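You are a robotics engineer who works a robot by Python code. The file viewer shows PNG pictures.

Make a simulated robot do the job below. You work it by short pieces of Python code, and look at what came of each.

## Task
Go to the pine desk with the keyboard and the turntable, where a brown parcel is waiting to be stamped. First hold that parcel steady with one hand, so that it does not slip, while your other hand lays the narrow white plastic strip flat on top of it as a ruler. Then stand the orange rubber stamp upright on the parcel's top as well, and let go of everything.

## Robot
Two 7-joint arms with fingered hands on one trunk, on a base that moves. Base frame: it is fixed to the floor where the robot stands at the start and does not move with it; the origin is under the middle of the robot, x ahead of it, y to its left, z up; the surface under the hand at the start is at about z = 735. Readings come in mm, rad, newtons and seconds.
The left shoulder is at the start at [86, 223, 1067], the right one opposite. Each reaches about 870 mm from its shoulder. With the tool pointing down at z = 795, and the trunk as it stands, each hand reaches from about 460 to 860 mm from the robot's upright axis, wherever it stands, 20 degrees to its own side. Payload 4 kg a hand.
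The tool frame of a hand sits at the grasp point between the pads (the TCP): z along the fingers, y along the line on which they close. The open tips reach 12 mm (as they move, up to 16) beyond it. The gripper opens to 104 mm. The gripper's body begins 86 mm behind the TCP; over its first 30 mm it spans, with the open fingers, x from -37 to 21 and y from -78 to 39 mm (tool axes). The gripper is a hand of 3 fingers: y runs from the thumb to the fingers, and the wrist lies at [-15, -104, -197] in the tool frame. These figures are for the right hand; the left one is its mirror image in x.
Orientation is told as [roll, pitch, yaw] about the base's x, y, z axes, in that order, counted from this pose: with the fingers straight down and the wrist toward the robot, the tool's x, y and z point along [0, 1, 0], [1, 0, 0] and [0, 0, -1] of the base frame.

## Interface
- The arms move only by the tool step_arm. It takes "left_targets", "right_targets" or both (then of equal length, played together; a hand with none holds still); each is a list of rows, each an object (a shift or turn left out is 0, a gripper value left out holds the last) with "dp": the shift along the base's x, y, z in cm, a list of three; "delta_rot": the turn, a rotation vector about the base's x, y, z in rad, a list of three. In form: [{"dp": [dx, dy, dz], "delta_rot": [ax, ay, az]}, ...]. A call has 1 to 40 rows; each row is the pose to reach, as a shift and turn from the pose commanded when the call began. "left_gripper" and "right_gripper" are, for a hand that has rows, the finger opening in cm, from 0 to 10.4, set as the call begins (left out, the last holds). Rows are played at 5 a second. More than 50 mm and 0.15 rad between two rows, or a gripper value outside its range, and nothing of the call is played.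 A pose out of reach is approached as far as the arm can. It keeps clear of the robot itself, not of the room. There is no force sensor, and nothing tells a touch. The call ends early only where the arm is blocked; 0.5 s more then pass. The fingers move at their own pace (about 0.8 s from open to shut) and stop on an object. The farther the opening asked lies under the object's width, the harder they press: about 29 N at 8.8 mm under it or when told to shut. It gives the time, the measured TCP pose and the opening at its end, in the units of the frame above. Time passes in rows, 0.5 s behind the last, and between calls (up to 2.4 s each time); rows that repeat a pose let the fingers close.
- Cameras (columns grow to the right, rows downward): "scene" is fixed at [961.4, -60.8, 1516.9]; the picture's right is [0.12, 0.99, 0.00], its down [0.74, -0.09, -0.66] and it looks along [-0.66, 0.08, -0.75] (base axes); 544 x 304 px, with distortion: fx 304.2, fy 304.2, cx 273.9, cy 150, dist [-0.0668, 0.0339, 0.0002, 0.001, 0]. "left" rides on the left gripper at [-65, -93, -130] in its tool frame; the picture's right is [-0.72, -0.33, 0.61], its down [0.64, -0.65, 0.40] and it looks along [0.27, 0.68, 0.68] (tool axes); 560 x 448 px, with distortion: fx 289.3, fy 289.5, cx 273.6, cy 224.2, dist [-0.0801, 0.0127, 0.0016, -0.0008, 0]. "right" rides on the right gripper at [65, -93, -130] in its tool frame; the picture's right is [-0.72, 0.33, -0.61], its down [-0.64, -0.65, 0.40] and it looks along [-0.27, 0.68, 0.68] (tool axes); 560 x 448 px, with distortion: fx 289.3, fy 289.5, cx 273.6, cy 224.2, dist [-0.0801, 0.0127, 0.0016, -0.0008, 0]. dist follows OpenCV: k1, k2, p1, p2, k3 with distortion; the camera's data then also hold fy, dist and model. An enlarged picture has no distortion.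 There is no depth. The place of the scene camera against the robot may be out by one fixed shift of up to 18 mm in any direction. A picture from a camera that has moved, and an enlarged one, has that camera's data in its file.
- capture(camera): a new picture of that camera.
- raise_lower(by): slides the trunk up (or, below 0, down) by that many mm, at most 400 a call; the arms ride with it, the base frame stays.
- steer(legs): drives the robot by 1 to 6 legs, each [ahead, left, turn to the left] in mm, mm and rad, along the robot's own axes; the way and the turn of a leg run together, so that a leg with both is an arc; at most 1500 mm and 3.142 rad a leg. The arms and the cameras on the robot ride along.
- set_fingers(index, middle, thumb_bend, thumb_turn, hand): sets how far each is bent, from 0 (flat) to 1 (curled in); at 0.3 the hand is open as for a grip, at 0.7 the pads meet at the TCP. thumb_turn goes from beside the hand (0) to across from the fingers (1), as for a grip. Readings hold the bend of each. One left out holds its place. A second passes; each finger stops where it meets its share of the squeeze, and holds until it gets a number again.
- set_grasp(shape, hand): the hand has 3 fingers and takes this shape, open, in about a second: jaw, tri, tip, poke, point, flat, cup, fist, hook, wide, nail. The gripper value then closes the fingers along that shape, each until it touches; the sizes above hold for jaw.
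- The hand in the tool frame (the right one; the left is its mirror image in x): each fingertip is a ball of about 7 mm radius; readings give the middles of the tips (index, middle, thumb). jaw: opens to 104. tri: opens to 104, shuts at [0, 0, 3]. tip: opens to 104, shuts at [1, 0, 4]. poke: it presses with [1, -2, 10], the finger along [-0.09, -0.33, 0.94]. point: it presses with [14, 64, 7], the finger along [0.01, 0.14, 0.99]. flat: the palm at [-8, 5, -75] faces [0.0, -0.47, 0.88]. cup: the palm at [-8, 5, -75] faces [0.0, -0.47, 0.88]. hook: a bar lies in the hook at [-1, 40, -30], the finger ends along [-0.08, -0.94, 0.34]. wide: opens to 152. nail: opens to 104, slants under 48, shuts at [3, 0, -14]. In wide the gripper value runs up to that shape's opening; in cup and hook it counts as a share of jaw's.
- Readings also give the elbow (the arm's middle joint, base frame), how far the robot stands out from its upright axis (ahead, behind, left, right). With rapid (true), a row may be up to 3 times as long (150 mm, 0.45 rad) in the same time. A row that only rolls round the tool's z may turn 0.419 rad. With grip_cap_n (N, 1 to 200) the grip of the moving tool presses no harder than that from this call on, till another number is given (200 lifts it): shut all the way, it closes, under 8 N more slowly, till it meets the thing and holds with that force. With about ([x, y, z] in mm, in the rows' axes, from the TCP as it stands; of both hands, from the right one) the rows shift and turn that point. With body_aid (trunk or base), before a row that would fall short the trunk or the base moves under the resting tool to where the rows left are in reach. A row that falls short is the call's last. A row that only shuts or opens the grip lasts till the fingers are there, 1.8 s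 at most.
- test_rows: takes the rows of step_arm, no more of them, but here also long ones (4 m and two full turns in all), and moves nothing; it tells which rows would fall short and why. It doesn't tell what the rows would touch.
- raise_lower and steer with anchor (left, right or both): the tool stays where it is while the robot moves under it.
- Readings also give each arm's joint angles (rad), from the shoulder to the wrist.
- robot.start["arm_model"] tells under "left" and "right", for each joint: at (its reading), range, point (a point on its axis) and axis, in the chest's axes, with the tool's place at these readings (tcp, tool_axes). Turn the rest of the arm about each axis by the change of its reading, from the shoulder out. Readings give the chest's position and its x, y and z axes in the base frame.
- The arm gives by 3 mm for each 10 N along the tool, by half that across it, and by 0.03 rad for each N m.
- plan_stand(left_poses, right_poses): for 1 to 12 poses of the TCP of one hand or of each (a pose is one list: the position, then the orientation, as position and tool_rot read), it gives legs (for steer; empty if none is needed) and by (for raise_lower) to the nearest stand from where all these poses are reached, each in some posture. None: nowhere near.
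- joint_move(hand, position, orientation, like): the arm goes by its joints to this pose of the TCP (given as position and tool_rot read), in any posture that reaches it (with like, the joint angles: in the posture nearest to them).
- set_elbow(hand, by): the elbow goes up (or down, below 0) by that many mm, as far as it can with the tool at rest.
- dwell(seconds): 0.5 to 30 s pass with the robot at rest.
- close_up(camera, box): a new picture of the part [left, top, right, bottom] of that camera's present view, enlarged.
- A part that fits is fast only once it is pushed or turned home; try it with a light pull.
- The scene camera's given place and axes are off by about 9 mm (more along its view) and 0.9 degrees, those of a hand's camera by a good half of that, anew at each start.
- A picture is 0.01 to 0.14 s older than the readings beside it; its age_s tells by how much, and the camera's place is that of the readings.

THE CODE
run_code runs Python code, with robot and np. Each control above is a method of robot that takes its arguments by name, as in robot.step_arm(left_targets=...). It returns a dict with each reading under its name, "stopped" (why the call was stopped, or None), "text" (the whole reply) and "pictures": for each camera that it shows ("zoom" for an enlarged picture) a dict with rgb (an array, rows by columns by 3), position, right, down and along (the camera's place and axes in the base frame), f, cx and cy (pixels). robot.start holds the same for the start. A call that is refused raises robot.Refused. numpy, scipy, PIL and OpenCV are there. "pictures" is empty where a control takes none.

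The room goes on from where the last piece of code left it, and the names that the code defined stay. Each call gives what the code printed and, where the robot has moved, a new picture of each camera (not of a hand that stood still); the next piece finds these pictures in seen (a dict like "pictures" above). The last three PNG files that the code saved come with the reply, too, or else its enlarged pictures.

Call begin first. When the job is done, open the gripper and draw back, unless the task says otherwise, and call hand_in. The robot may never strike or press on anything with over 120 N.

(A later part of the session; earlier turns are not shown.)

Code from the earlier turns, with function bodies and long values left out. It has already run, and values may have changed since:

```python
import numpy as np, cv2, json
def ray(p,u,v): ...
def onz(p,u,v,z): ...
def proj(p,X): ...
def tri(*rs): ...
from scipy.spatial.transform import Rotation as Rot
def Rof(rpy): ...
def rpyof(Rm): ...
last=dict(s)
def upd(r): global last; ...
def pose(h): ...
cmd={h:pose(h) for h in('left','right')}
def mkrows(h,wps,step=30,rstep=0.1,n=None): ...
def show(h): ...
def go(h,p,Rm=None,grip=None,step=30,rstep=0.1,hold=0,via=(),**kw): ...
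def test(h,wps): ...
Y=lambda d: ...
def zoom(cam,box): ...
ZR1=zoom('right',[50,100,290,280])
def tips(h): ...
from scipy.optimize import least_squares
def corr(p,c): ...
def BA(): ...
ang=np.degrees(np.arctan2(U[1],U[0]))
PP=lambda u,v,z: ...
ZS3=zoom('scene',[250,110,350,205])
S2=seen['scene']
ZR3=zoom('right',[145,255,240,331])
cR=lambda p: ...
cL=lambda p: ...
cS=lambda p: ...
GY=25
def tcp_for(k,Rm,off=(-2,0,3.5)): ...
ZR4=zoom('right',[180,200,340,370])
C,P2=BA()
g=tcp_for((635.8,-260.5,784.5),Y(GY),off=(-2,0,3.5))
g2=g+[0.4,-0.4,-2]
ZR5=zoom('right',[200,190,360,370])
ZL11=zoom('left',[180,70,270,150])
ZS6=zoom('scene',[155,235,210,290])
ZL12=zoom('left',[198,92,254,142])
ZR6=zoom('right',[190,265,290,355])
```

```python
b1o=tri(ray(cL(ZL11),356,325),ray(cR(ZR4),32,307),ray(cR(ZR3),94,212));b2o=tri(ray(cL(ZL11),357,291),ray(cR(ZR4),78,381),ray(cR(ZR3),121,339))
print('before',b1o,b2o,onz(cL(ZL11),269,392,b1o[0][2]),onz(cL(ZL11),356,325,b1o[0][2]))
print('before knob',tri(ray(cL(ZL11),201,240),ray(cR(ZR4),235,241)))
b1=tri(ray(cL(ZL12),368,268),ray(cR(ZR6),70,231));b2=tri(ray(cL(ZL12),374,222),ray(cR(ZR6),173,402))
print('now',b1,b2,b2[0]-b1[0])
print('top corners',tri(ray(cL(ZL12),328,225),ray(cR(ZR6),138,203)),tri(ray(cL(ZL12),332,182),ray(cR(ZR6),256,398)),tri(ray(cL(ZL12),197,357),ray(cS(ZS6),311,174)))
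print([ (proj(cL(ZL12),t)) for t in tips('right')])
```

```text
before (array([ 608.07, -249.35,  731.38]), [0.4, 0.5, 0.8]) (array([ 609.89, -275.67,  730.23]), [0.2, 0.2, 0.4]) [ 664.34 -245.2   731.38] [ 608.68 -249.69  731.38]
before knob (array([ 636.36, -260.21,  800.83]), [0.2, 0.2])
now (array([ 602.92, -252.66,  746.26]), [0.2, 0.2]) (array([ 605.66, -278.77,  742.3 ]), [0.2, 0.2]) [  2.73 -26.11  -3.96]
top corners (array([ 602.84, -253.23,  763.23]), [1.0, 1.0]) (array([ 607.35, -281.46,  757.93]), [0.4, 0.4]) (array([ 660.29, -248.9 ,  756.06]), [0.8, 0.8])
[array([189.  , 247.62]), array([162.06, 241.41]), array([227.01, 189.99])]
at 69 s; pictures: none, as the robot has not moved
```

```python
SM={'b1':(-28,13.2,0),'b2':(-28,-13.2,0),'b3':(28,13.2,0),'b4':(28,-13.2,0),'K':(0,0,69.5)}
def fitstamp(ob,x0):
    def f(x):
        Rs=Rot.from_rotvec(x[3:]).as_matrix()
        return np.concatenate([(proj(p,x[:3]+Rs@np.array(SM[n]))-uv)*w for p,n,uv,w in ob])
    o=least_squares(f,x0,x_scale=[1,1,1,.02,.02,.02]);Rs=Rot.from_rotvec(o.x[3:]).as_matrix()
    print('fit',o.x[:3],'rpy',Rot.from_matrix(Rs).as_euler('xyz',degrees=True),'res',o.fun)
    return o.x[:3],Rs
fitstamp([(cL(ZL11),'b1',(356,325),1),(cL(ZL11),'b2',(357,291),1),(cL(ZL11),'b3',(269,392),1),(cL(ZL11),'K',(201,240),.5),(cR(ZR4),'b1',(32,307),1),(cR(ZR4),'b2',(78,381),1),(cR(ZR4),'K',(235,241),.5)],[635,-260,733,0,0,0])
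sp,sR=fitstamp([(cL(ZL12),'b1',(368,268),1),(cL(ZL12),'b2',(374,222),1),(cL(ZL12),'b3',(244,392),1),(cL(ZL12),'K',(104,140),.3),(cR(ZR6),'b1',(70,231),1),(cR(ZR6),'b2',(173,402),1)],[635,-260,743,0,0,0])
hp,hR=pose('right');s_in=hR.T@(sp-hp);sR_in=hR.T@sR;print(s_in,sR_in[:,2])
r=go('right',g2+[0,0,60],Y(GY),step=7,hold=1)
print(last['right_fingertips'])
ZR7=zoom('right',[190,265,290,355])
ZL13=zoom('left',[170,50,250,125])
```

```text
fit [ 637.04 -260.42  731.15] rpy [ 0.08 -0.27  3.62] res [ 1.16  0.9  -0.77 -0.97  0.45 -0.57 -0.34  0.14 -0.02  0.43  0.08 -1.2
  0.32  0.63]
fit [ 631.93 -262.79  741.54] rpy [7.53 6.18 5.9 ] res [-0.97  0.49 -1.39 -1.3  -2.99  3.41  0.62  0.78 -0.19  0.04 -1.25  1.88]
[-3.35 -4.15 44.36] [-0.16  0.06 -0.99]
right pos [635.6, -259.0, 848.4] rot [-0.003, -0.002, 0.444] gap 7.9 q [0.696, 0.944, -0.38, 1.684, 1.089, -1.297, 0.106] elbow [272.0, -454.0, 942.5] t 71.2
 err [0.25 0.09 2.4 ]
[[5.5, 3.0, 2.3], [-10.6, 8.8, 4.1], [1.7, -14.1, 1.8]]
at 71 s; pictures: scene, right, 116_zoom.png, 117_zoom.png
```

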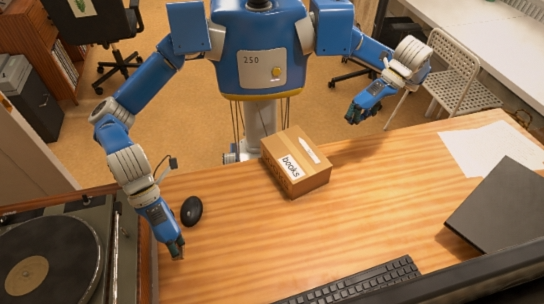

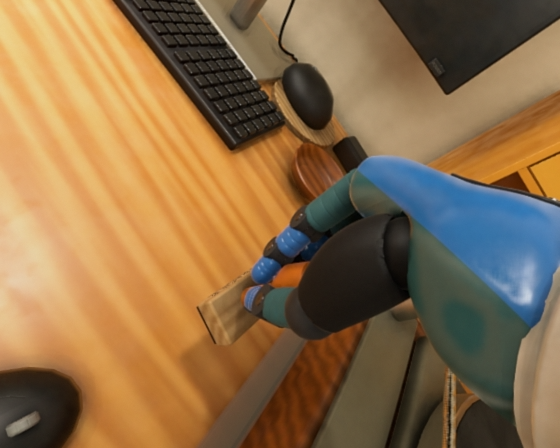

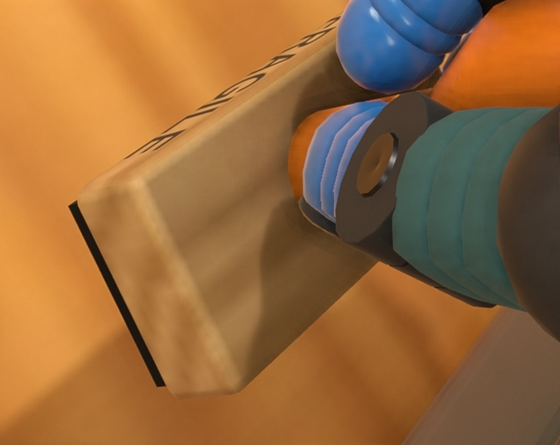

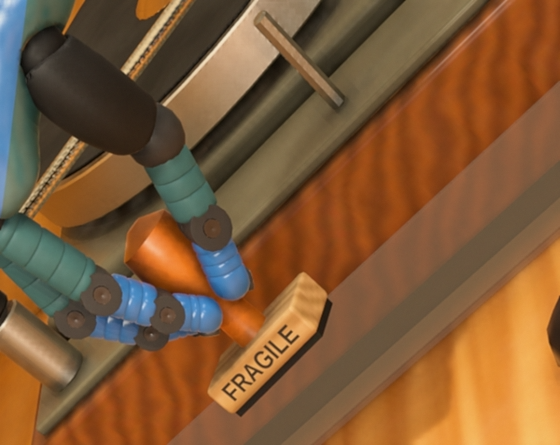

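```python
r=go('right',PP(15,-22,915),Y(50),via=[(g2+[-10,10,135],Y(GY))],step=14,rstep=0.05,hold=2)
print(last['right_fingertips'])
ZR8=zoom('right',[180,255,290,355])
Lc=robot.capture(camera='left')['pictures']['left']
uv=proj(cL(Lc),pose('right')[0]+[0,0,-20]);print(uv)
ZL14=zoom('left',[int(uv[0]-55),int(uv[1]-45),int(uv[0]+55),int(uv[1]+45)])
uv=proj(cS(S2),pose('right')[0]+[0,0,-20])
ZS7=zoom('scene',[int(uv[0]-45),int(uv[1]-25),int(uv[0]+45),int(uv[1]+26)])
```

```text
right pos [389.2, 59.1, 914.9] rot [0.004, 0.003, 0.874] gap 6.3 q [1.038, 0.489, -0.75, 2.311, 0.96, -1.705, 0.771] elbow [373.5, -303.1, 945.3] t 79.1
 err [-0.12  0.9  -0.1 ]
[[5.5, 3.0, 2.3], [-10.6, 8.8, 4.1], [1.3, -12.9, 3.1]]
[275.07 118.4 ]
at 79 s; pictures: scene, right, 120_zoom.png, 122_zoom.png, 123_zoom.png
```

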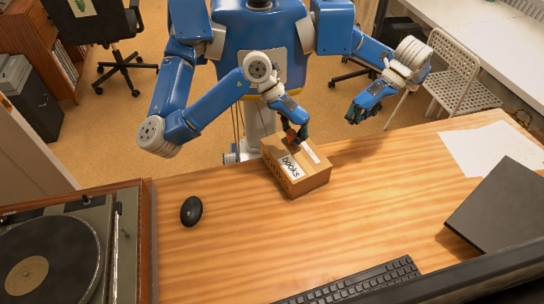

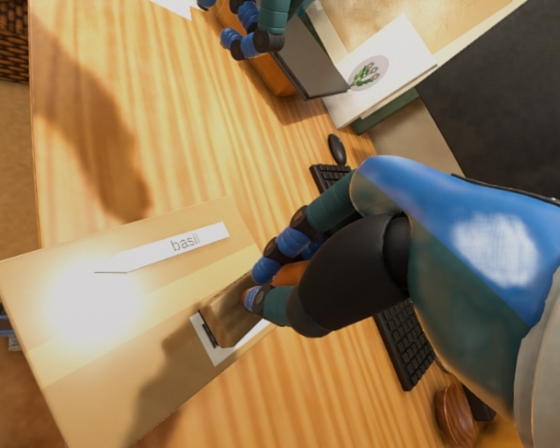

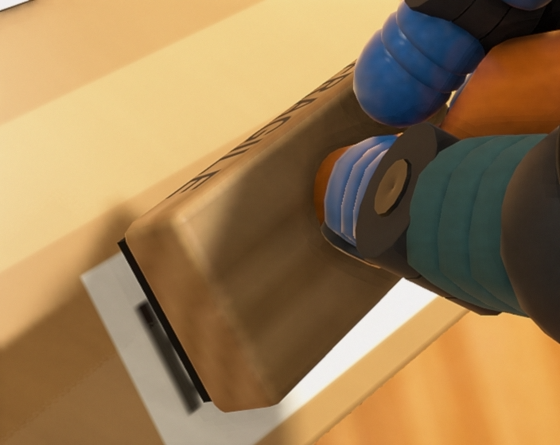

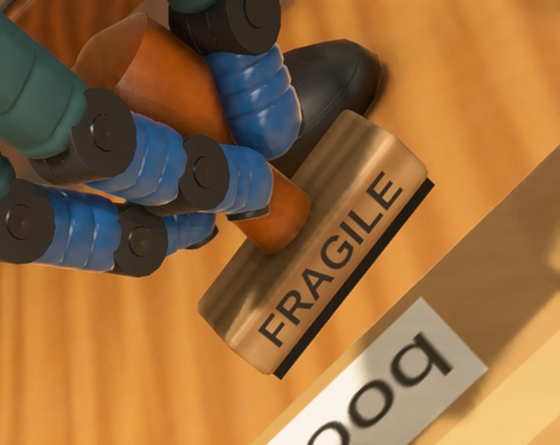

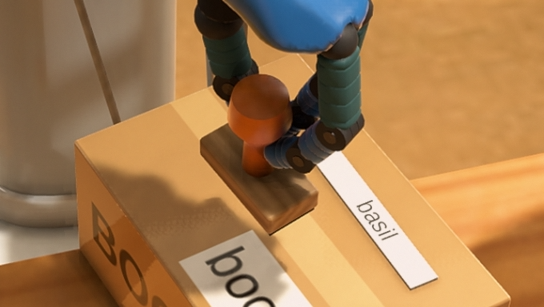

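```python
hp,hR=pose('right')
x0=np.r_[hp+hR@s_in,Rot.from_matrix(hR@sR_in).as_rotvec()]
sp,sR=fitstamp([(cL(ZL14),'b1',(435,184),1),(cL(ZL14),'b3',(280,379),1),(cL(ZL14),'K',(110,50),.2),(cR(ZR8),'b1',(118,243),1),(cR(ZR8),'b2',(204,402),1),(cS(ZS7),'K',(259,96),.7),(cS(ZS7),'b4',(269,236),1),(cS(ZS7),'b3',(315,209),.5)],x0)
s_in=hR.T@(sp-hp);sR_in=hR.T@sR;print(s_in,sR_in[:,2])
def hand_for(spos,yawdeg):
    Rs=Rot.from_euler('z',yawdeg,degrees=True).as_matrix();Rh=Rs@sR_in.T
    return np.array(spos)-Rh@s_in,Rh
a=hand_for(PP(15,-25,850),ang+3);b=hand_for(PP(15,-25,820),ang+3);print(a[0],np.degrees(rpyof(a[1])))
test('right',[a,b])
```

```text
fit [388.27  52.44 873.81] rpy [ 6.05  4.63 27.61] res [ 2.75 -1.52 -1.65  2.1  -0.04  2.5  -0.84 -1.23  1.68  0.99 -2.31 -0.36
 -0.32 -0.14 -0.87 -0.3 ]
[-3.73 -5.58 41.09] [-0.12  0.03 -0.99]
[386.8   64.52 890.47] [-7.13 -1.77 48.08]
right every row is in reach
right fingertips at the last pose, as now bent (base frame): [[385.0, 71.0, 859.0], [401.0, 64.0, 859.0], [378.0, 55.0, 858.0]]
at 79 s; pictures: scene
```

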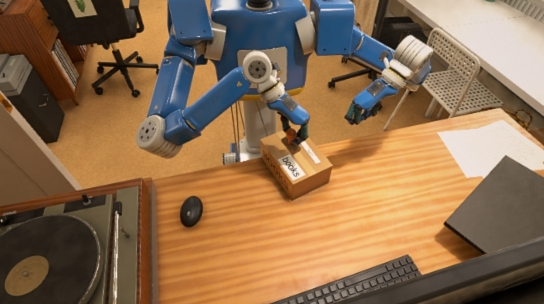

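```python
a=hand_for(PP(10,-22,836),ang+3)
r=go('right',a[0],a[1],step=6,rstep=0.03,hold=2)
ZR9=zoom('right',[180,255,290,355])
uv=proj(cL(Lc),pose('right')[0]+[0,0,-20]);print(uv)
ZL15=zoom('left',[int(uv[0]-55),int(uv[1]-45),int(uv[0]+55),int(uv[1]+45)])
uv=proj(cS(S2),pose('right')[0]+[0,0,-20])
ZS8=zoom('scene',[int(uv[0]-45),int(uv[1]-25),int(uv[0]+45),int(uv[1]+26)])
hp,hR=pose('right')
for n in SM:
    X=hp+hR@(s_in+sR_in@np.array(SM[n]));print(n,X,proj(cR(ZR9),X),proj(cL(ZL15),X),proj(cS(ZS8),X))
```

```text
right pos [381.0, 66.8, 877.4] rot [-0.123, -0.028, 0.848] gap 6.3 q [1.031, 0.464, -0.929, 2.363, 0.733, -1.726, 0.827] elbow [367.2, -292.8, 937.3] t 81.2
 err [-0.04  1.4   0.93]
[301.12 140.48]
b1 [353.66  57.39 837.03] [111.99 232.26] [417.08 198.17] [246.7  143.99]
b2 [365.14  33.62 837.02] [200.45 393.82] [362.96 157.21] [203.77 165.14]
b3 [404.09  81.75 836.84] [350.4   57.22] [249.11 368.28] [311.21 214.8 ]
b4 [415.57  57.97 836.84] [420.21 188.06] [205.4  320.01] [267.46 237.42]
K [384.83  57.77 906.43] [628.88 115.21] [135.95  71.69] [262.5   94.09]
at 81 s; pictures: scene, right, 128_zoom.png, 129_zoom.png, 130_zoom.png
```

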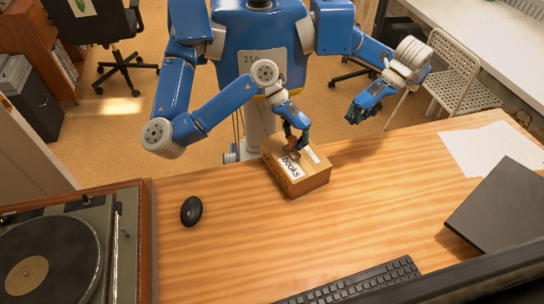

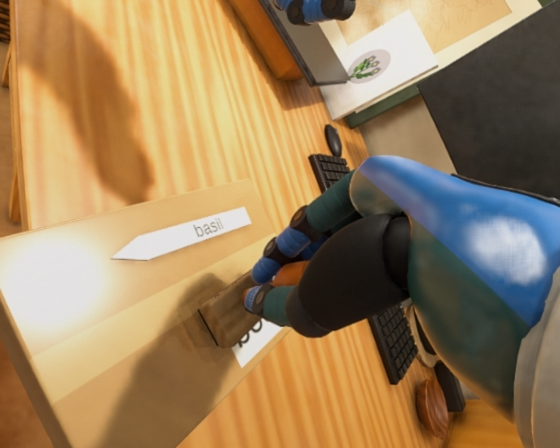

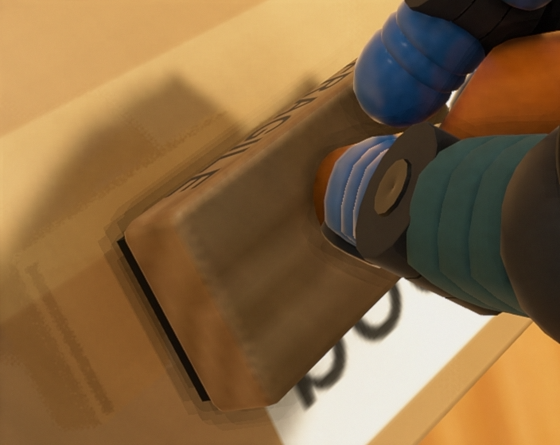

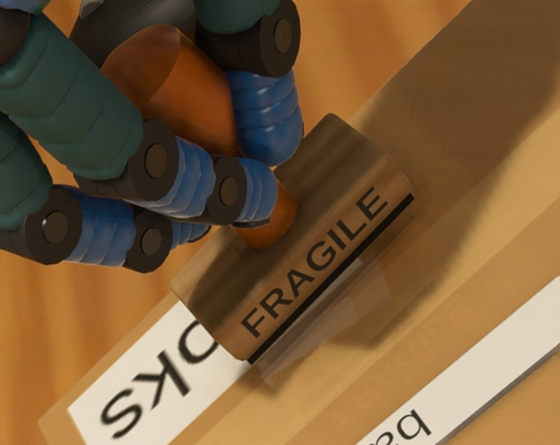

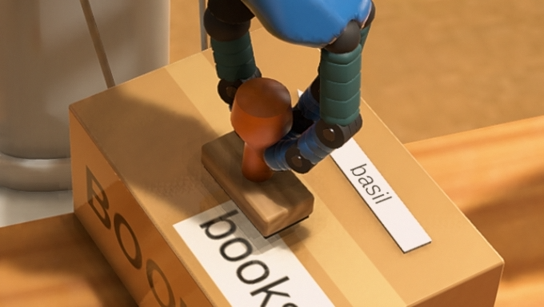

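```python
for z in (828,825.5,824,822.5,821):
    a=hand_for(PP(10,-22,z),ang+3)
    r=go('right',a[0],a[1],step=3,hold=1)
    print(z,last['right_fingertips'])
    if z<825 and last['right_position'][2]-a[0][2]>2.3: break
ZR10=zoom('right',[180,255,290,355])
ZL16=zoom('left',[255,105,365,195])
ZS9=zoom('scene',[255,130,335,180])
```

```text
right pos [381.2, 65.4, 868.9] rot [-0.123, -0.028, 0.848] gap 6.3 q [1.014, 0.471, -0.946, 2.363, 0.712, -1.709, 0.824] elbow [370.5, -297.1, 931.8] t 82.1
 err [ 0.16 -0.    0.43]
828 [[5.5, 3.0, 2.3], [-10.6, 8.8, 4.1], [1.3, -12.9, 3.1]]
right pos [380.9, 65.5, 867.2] rot [-0.123, -0.028, 0.848] gap 6.3 q [1.011, 0.473, -0.951, 2.363, 0.707, -1.705, 0.822] elbow [368.2, -298.2, 931.4] t 82.7
 err [-0.14  0.1   1.23]
825.5 [[5.5, 3.0, 2.3], [-10.6, 8.8, 4.1], [1.3, -12.9, 3.1]]
right pos [380.4, 65.6, 866.3] rot [-0.123, -0.028, 0.848] gap 6.0 q [1.009, 0.473, -0.955, 2.363, 0.702, -1.703, 0.824] elbow [365.8, -296.5, 930.2] t 83.2
 err [-0.64  0.2   1.83]
824 [[5.5, 3.0, 2.3], [-10.6, 8.8, 4.1], [1.3, -12.9, 3.1]]
right pos [379.8, 64.8, 864.7] rot [-0.125, -0.03, 0.848] gap 6.1 q [1.007, 0.473, -0.958, 2.365, 0.698, -1.702, 0.824] elbow [369.0, -297.8, 928.5] t 83.7
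 err [-1.24 -0.6   1.73]
822.5 [[5.5, 3.0, 2.3], [-10.6, 8.8, 4.1], [1.3, -12.9, 3.1]]
right pos [380.2, 65.9, 863.5] rot [-0.125, -0.028, 0.848] gap 5.8 q [1.004, 0.473, -0.962, 2.365, 0.693, -1.7, 0.824] elbow [367.3, -297.2, 926.3] t 84.6
 err [-0.84  0.5   2.03]
821 [[5.7, 1.4, 2.3], [-10.6, 8.8, 4.1], [1.3, -12.9, 3.1]]
at 85 s; pictures: scene, right, 137_zoom.png, 138_zoom.png, 139_zoom.png
```

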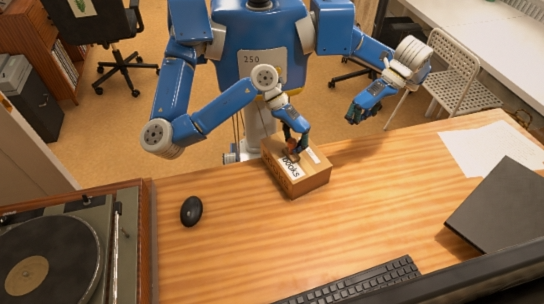

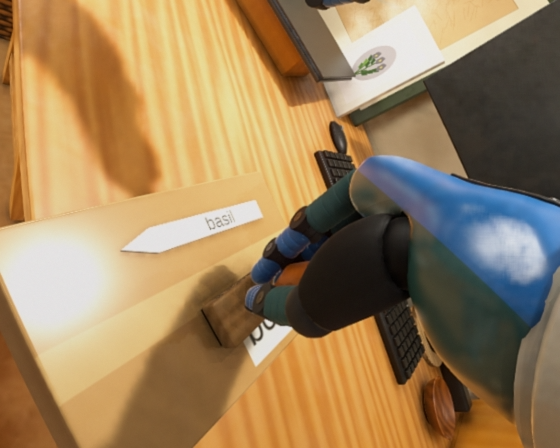

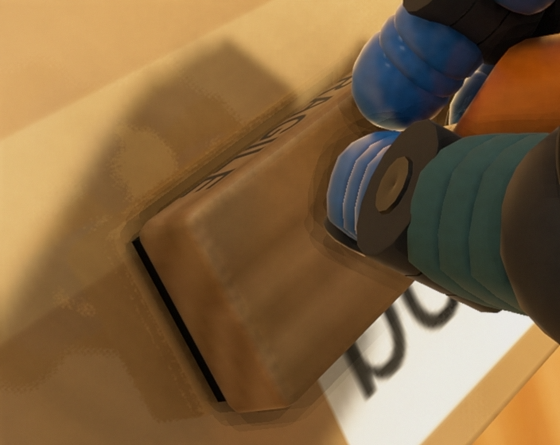

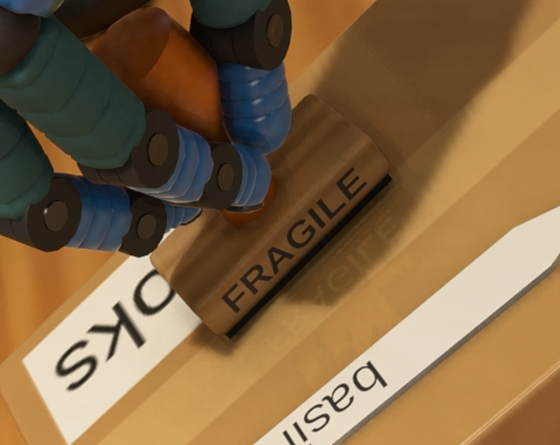

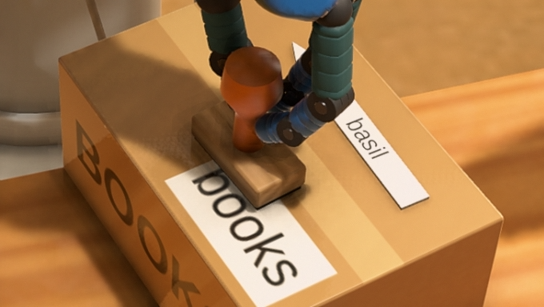

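```python
sp2,sR2=fitstamp([(cL(ZL16),'b1',(392,178),1),(cL(ZL16),'b3',(230,340),1),(cR(ZR10),'b1',(132,241),1),(cR(ZR10),'b2',(219,402),1),(cS(ZS9),'K',(251,66),.7),(cS(ZS9),'b4',(257,209),1),(cS(ZS9),'b3',(301,187),.5)],np.r_[PP(10,-22,824),0,0,0.44])
hp,hR=pose('right')
print('axis in tool', hR.T@(sp2+sR2@[0,0,55]-hp), hR.T@(sp2+sR2@[0,0,37]-hp))
```

```text
fit [385.06  55.61 824.1 ] rpy [ 0.25 -0.74 25.82] res [ 3.73 -0.43 -0.49  0.41  0.41 -0.36  1.35 -0.08 -1.3  -0.33 -0.69  1.48
 -0.19  0.12]
axis in tool [-12.28  -4.81 -14.32] [-10.06  -5.07   3.54]
at 85 s; pictures: none, as the robot has not moved
```

```python
pz,Rz=cmd['right']
r=go('right',pz+[0,0,1.2],Rz,hold=1)
r=go('right',pz+[0,0,1.5],Rz,grip=1.5,hold=3)
r=go('right',pz+[0,0,1.5],Rz,grip=3.0,hold=3)
r=go('right',pz+[0,0,1.5],Rz,grip=7.0,hold=4)
print(last['right_fingertips'])
ZL17=zoom('left',[245,85,385,205])
ZS10=zoom('scene',[250,120,340,180])
```

```text
right pos [381.7, 64.8, 864.6] rot [-0.123, -0.03, 0.848] gap 2.8 q [1.005, 0.475, -0.958, 2.363, 0.696, -1.7, 0.822] elbow [367.3, -297.2, 926.3] t 85.5
 err [ 0.66 -0.6   1.93]
right pos [381.4, 64.8, 864.2] rot [-0.123, -0.028, 0.848] gap 13.8 q [1.005, 0.473, -0.96, 2.363, 0.696, -1.7, 0.824] elbow [367.3, -297.2, 926.3] t 87.0
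 err [ 0.36 -0.6   1.23]
right pos [381.4, 64.8, 864.2] rot [-0.123, -0.028, 0.848] gap 27.6 q [1.005, 0.473, -0.96, 2.363, 0.696, -1.7, 0.824] elbow [367.3, -297.2, 926.3] t 88.4
 err [ 0.36 -0.6   1.23]
right pos [381.4, 64.8, 864.2] rot [-0.123, -0.028, 0.848] gap 70.8 q [1.005, 0.473, -0.96, 2.363, 0.696, -1.7, 0.824] elbow [367.3, -297.2, 926.3] t 90.0
 err [ 0.36 -0.6   1.23]
[[5.3, 41.1, 3.7], [-11.3, 41.9, 4.2], [0.3, -43.7, 3.0]]
at 90 s; pictures: scene, right, 145_zoom.png, 146_zoom.png
```

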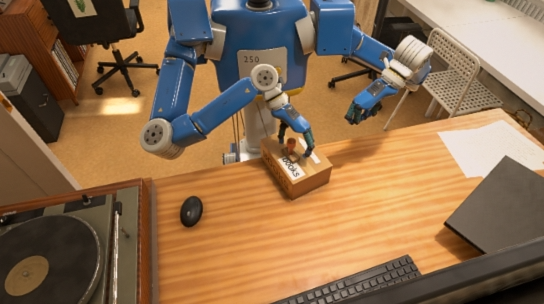

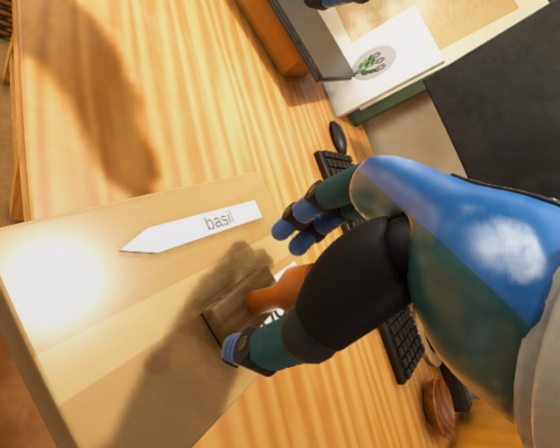

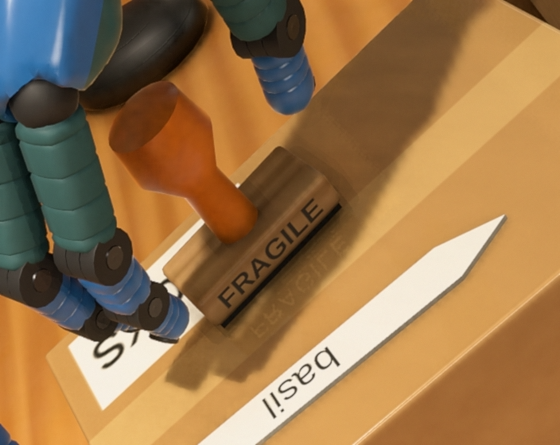

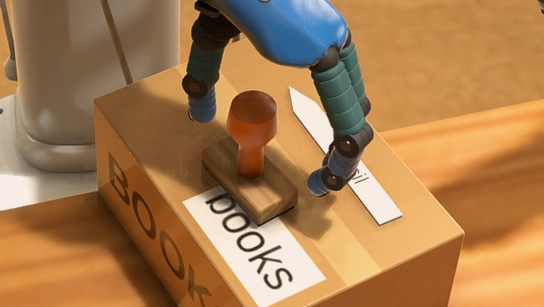

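```python
r=go('right',pz+[0,0,85],Rz,step=8)
r=go('right',[450,-120,1010],Y(65),step=20,rstep=0.06)
r=go('left',PP(90,200,990),Y(ang-90),grip=7,step=20)
r=upd(robot.dwell(seconds=3))
ZE1=zoom('scene',[250,110,350,205])
ZE2=zoom('right',[60,100,300,292])
ZE3=zoom('left',[240,80,440,260])
print(tri(ray(cS(ZS3),248,236),ray(cR(ZR1),445,344)))
```

```text
right pos [381.5, 65.8, 948.7] rot [-0.123, -0.028, 0.848] gap 70.9 q [1.255, 0.51, -0.831, 2.342, 0.988, -1.751, 0.92] elbow [397.6, -289.6, 1010.1] t 92.6
 err [0.46 0.4  2.23]
right pos [449.8, -119.6, 1011.0] rot [-0.001, 0.002, 1.14] gap 70.9 q [0.949, 0.97, -0.274, 2.136, 1.642, -1.616, 0.08] elbow [310.9, -442.4, 1002.4] t 96.0
 err [-0.2  0.4  1. ]
left pos [376.4, 292.4, 991.2] rot [0.0, 0.004, -1.184] gap 69.9 q [0.272, 1.196, 0.401, 2.197, 1.936, -1.724, -0.344] elbow [151.8, 521.6, 969.4] t 97.4
 err [1.82 0.34 1.2 ]
(array([484.16,  45.43, 825.6 ]), [0.0, 0.0])
at 100 s; pictures: scene, right, left, 152_zoom.png, 153_zoom.png, 154_zoom.png
```

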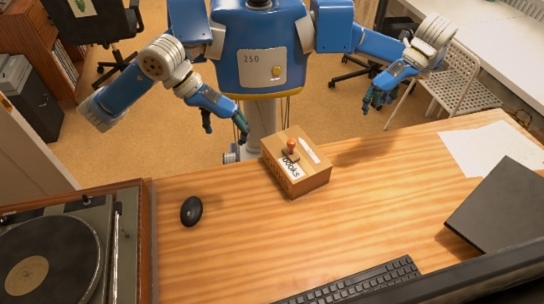

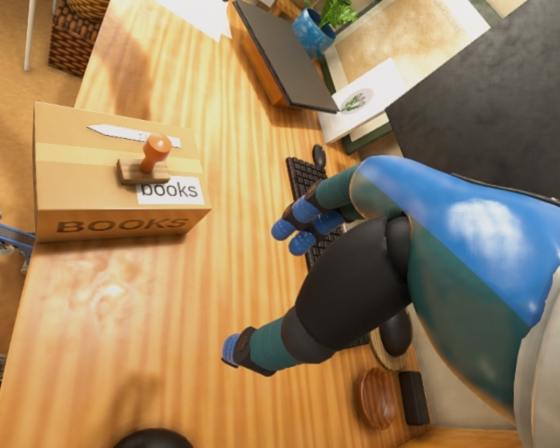

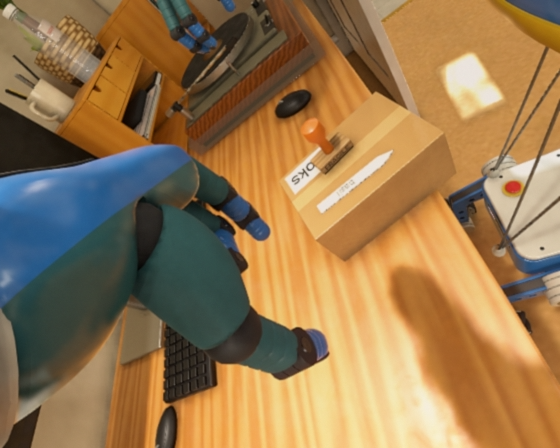

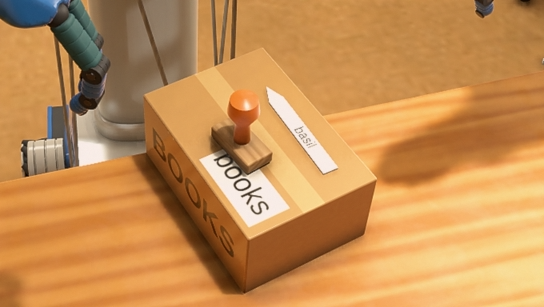

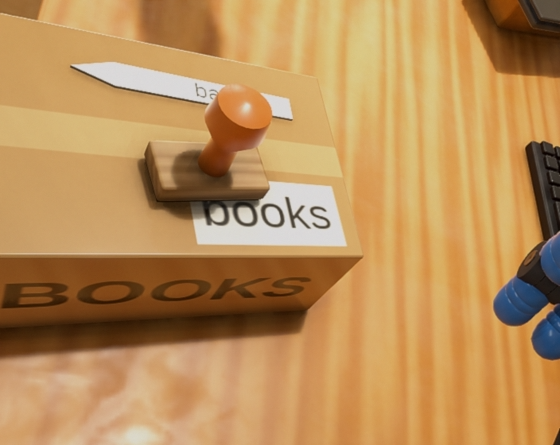

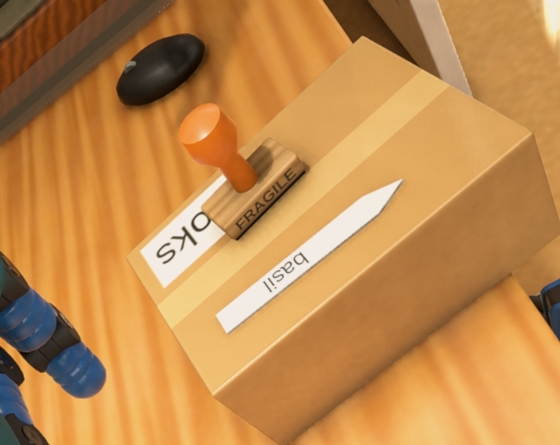

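Request:
hand_in()

```text
Handed in.
```

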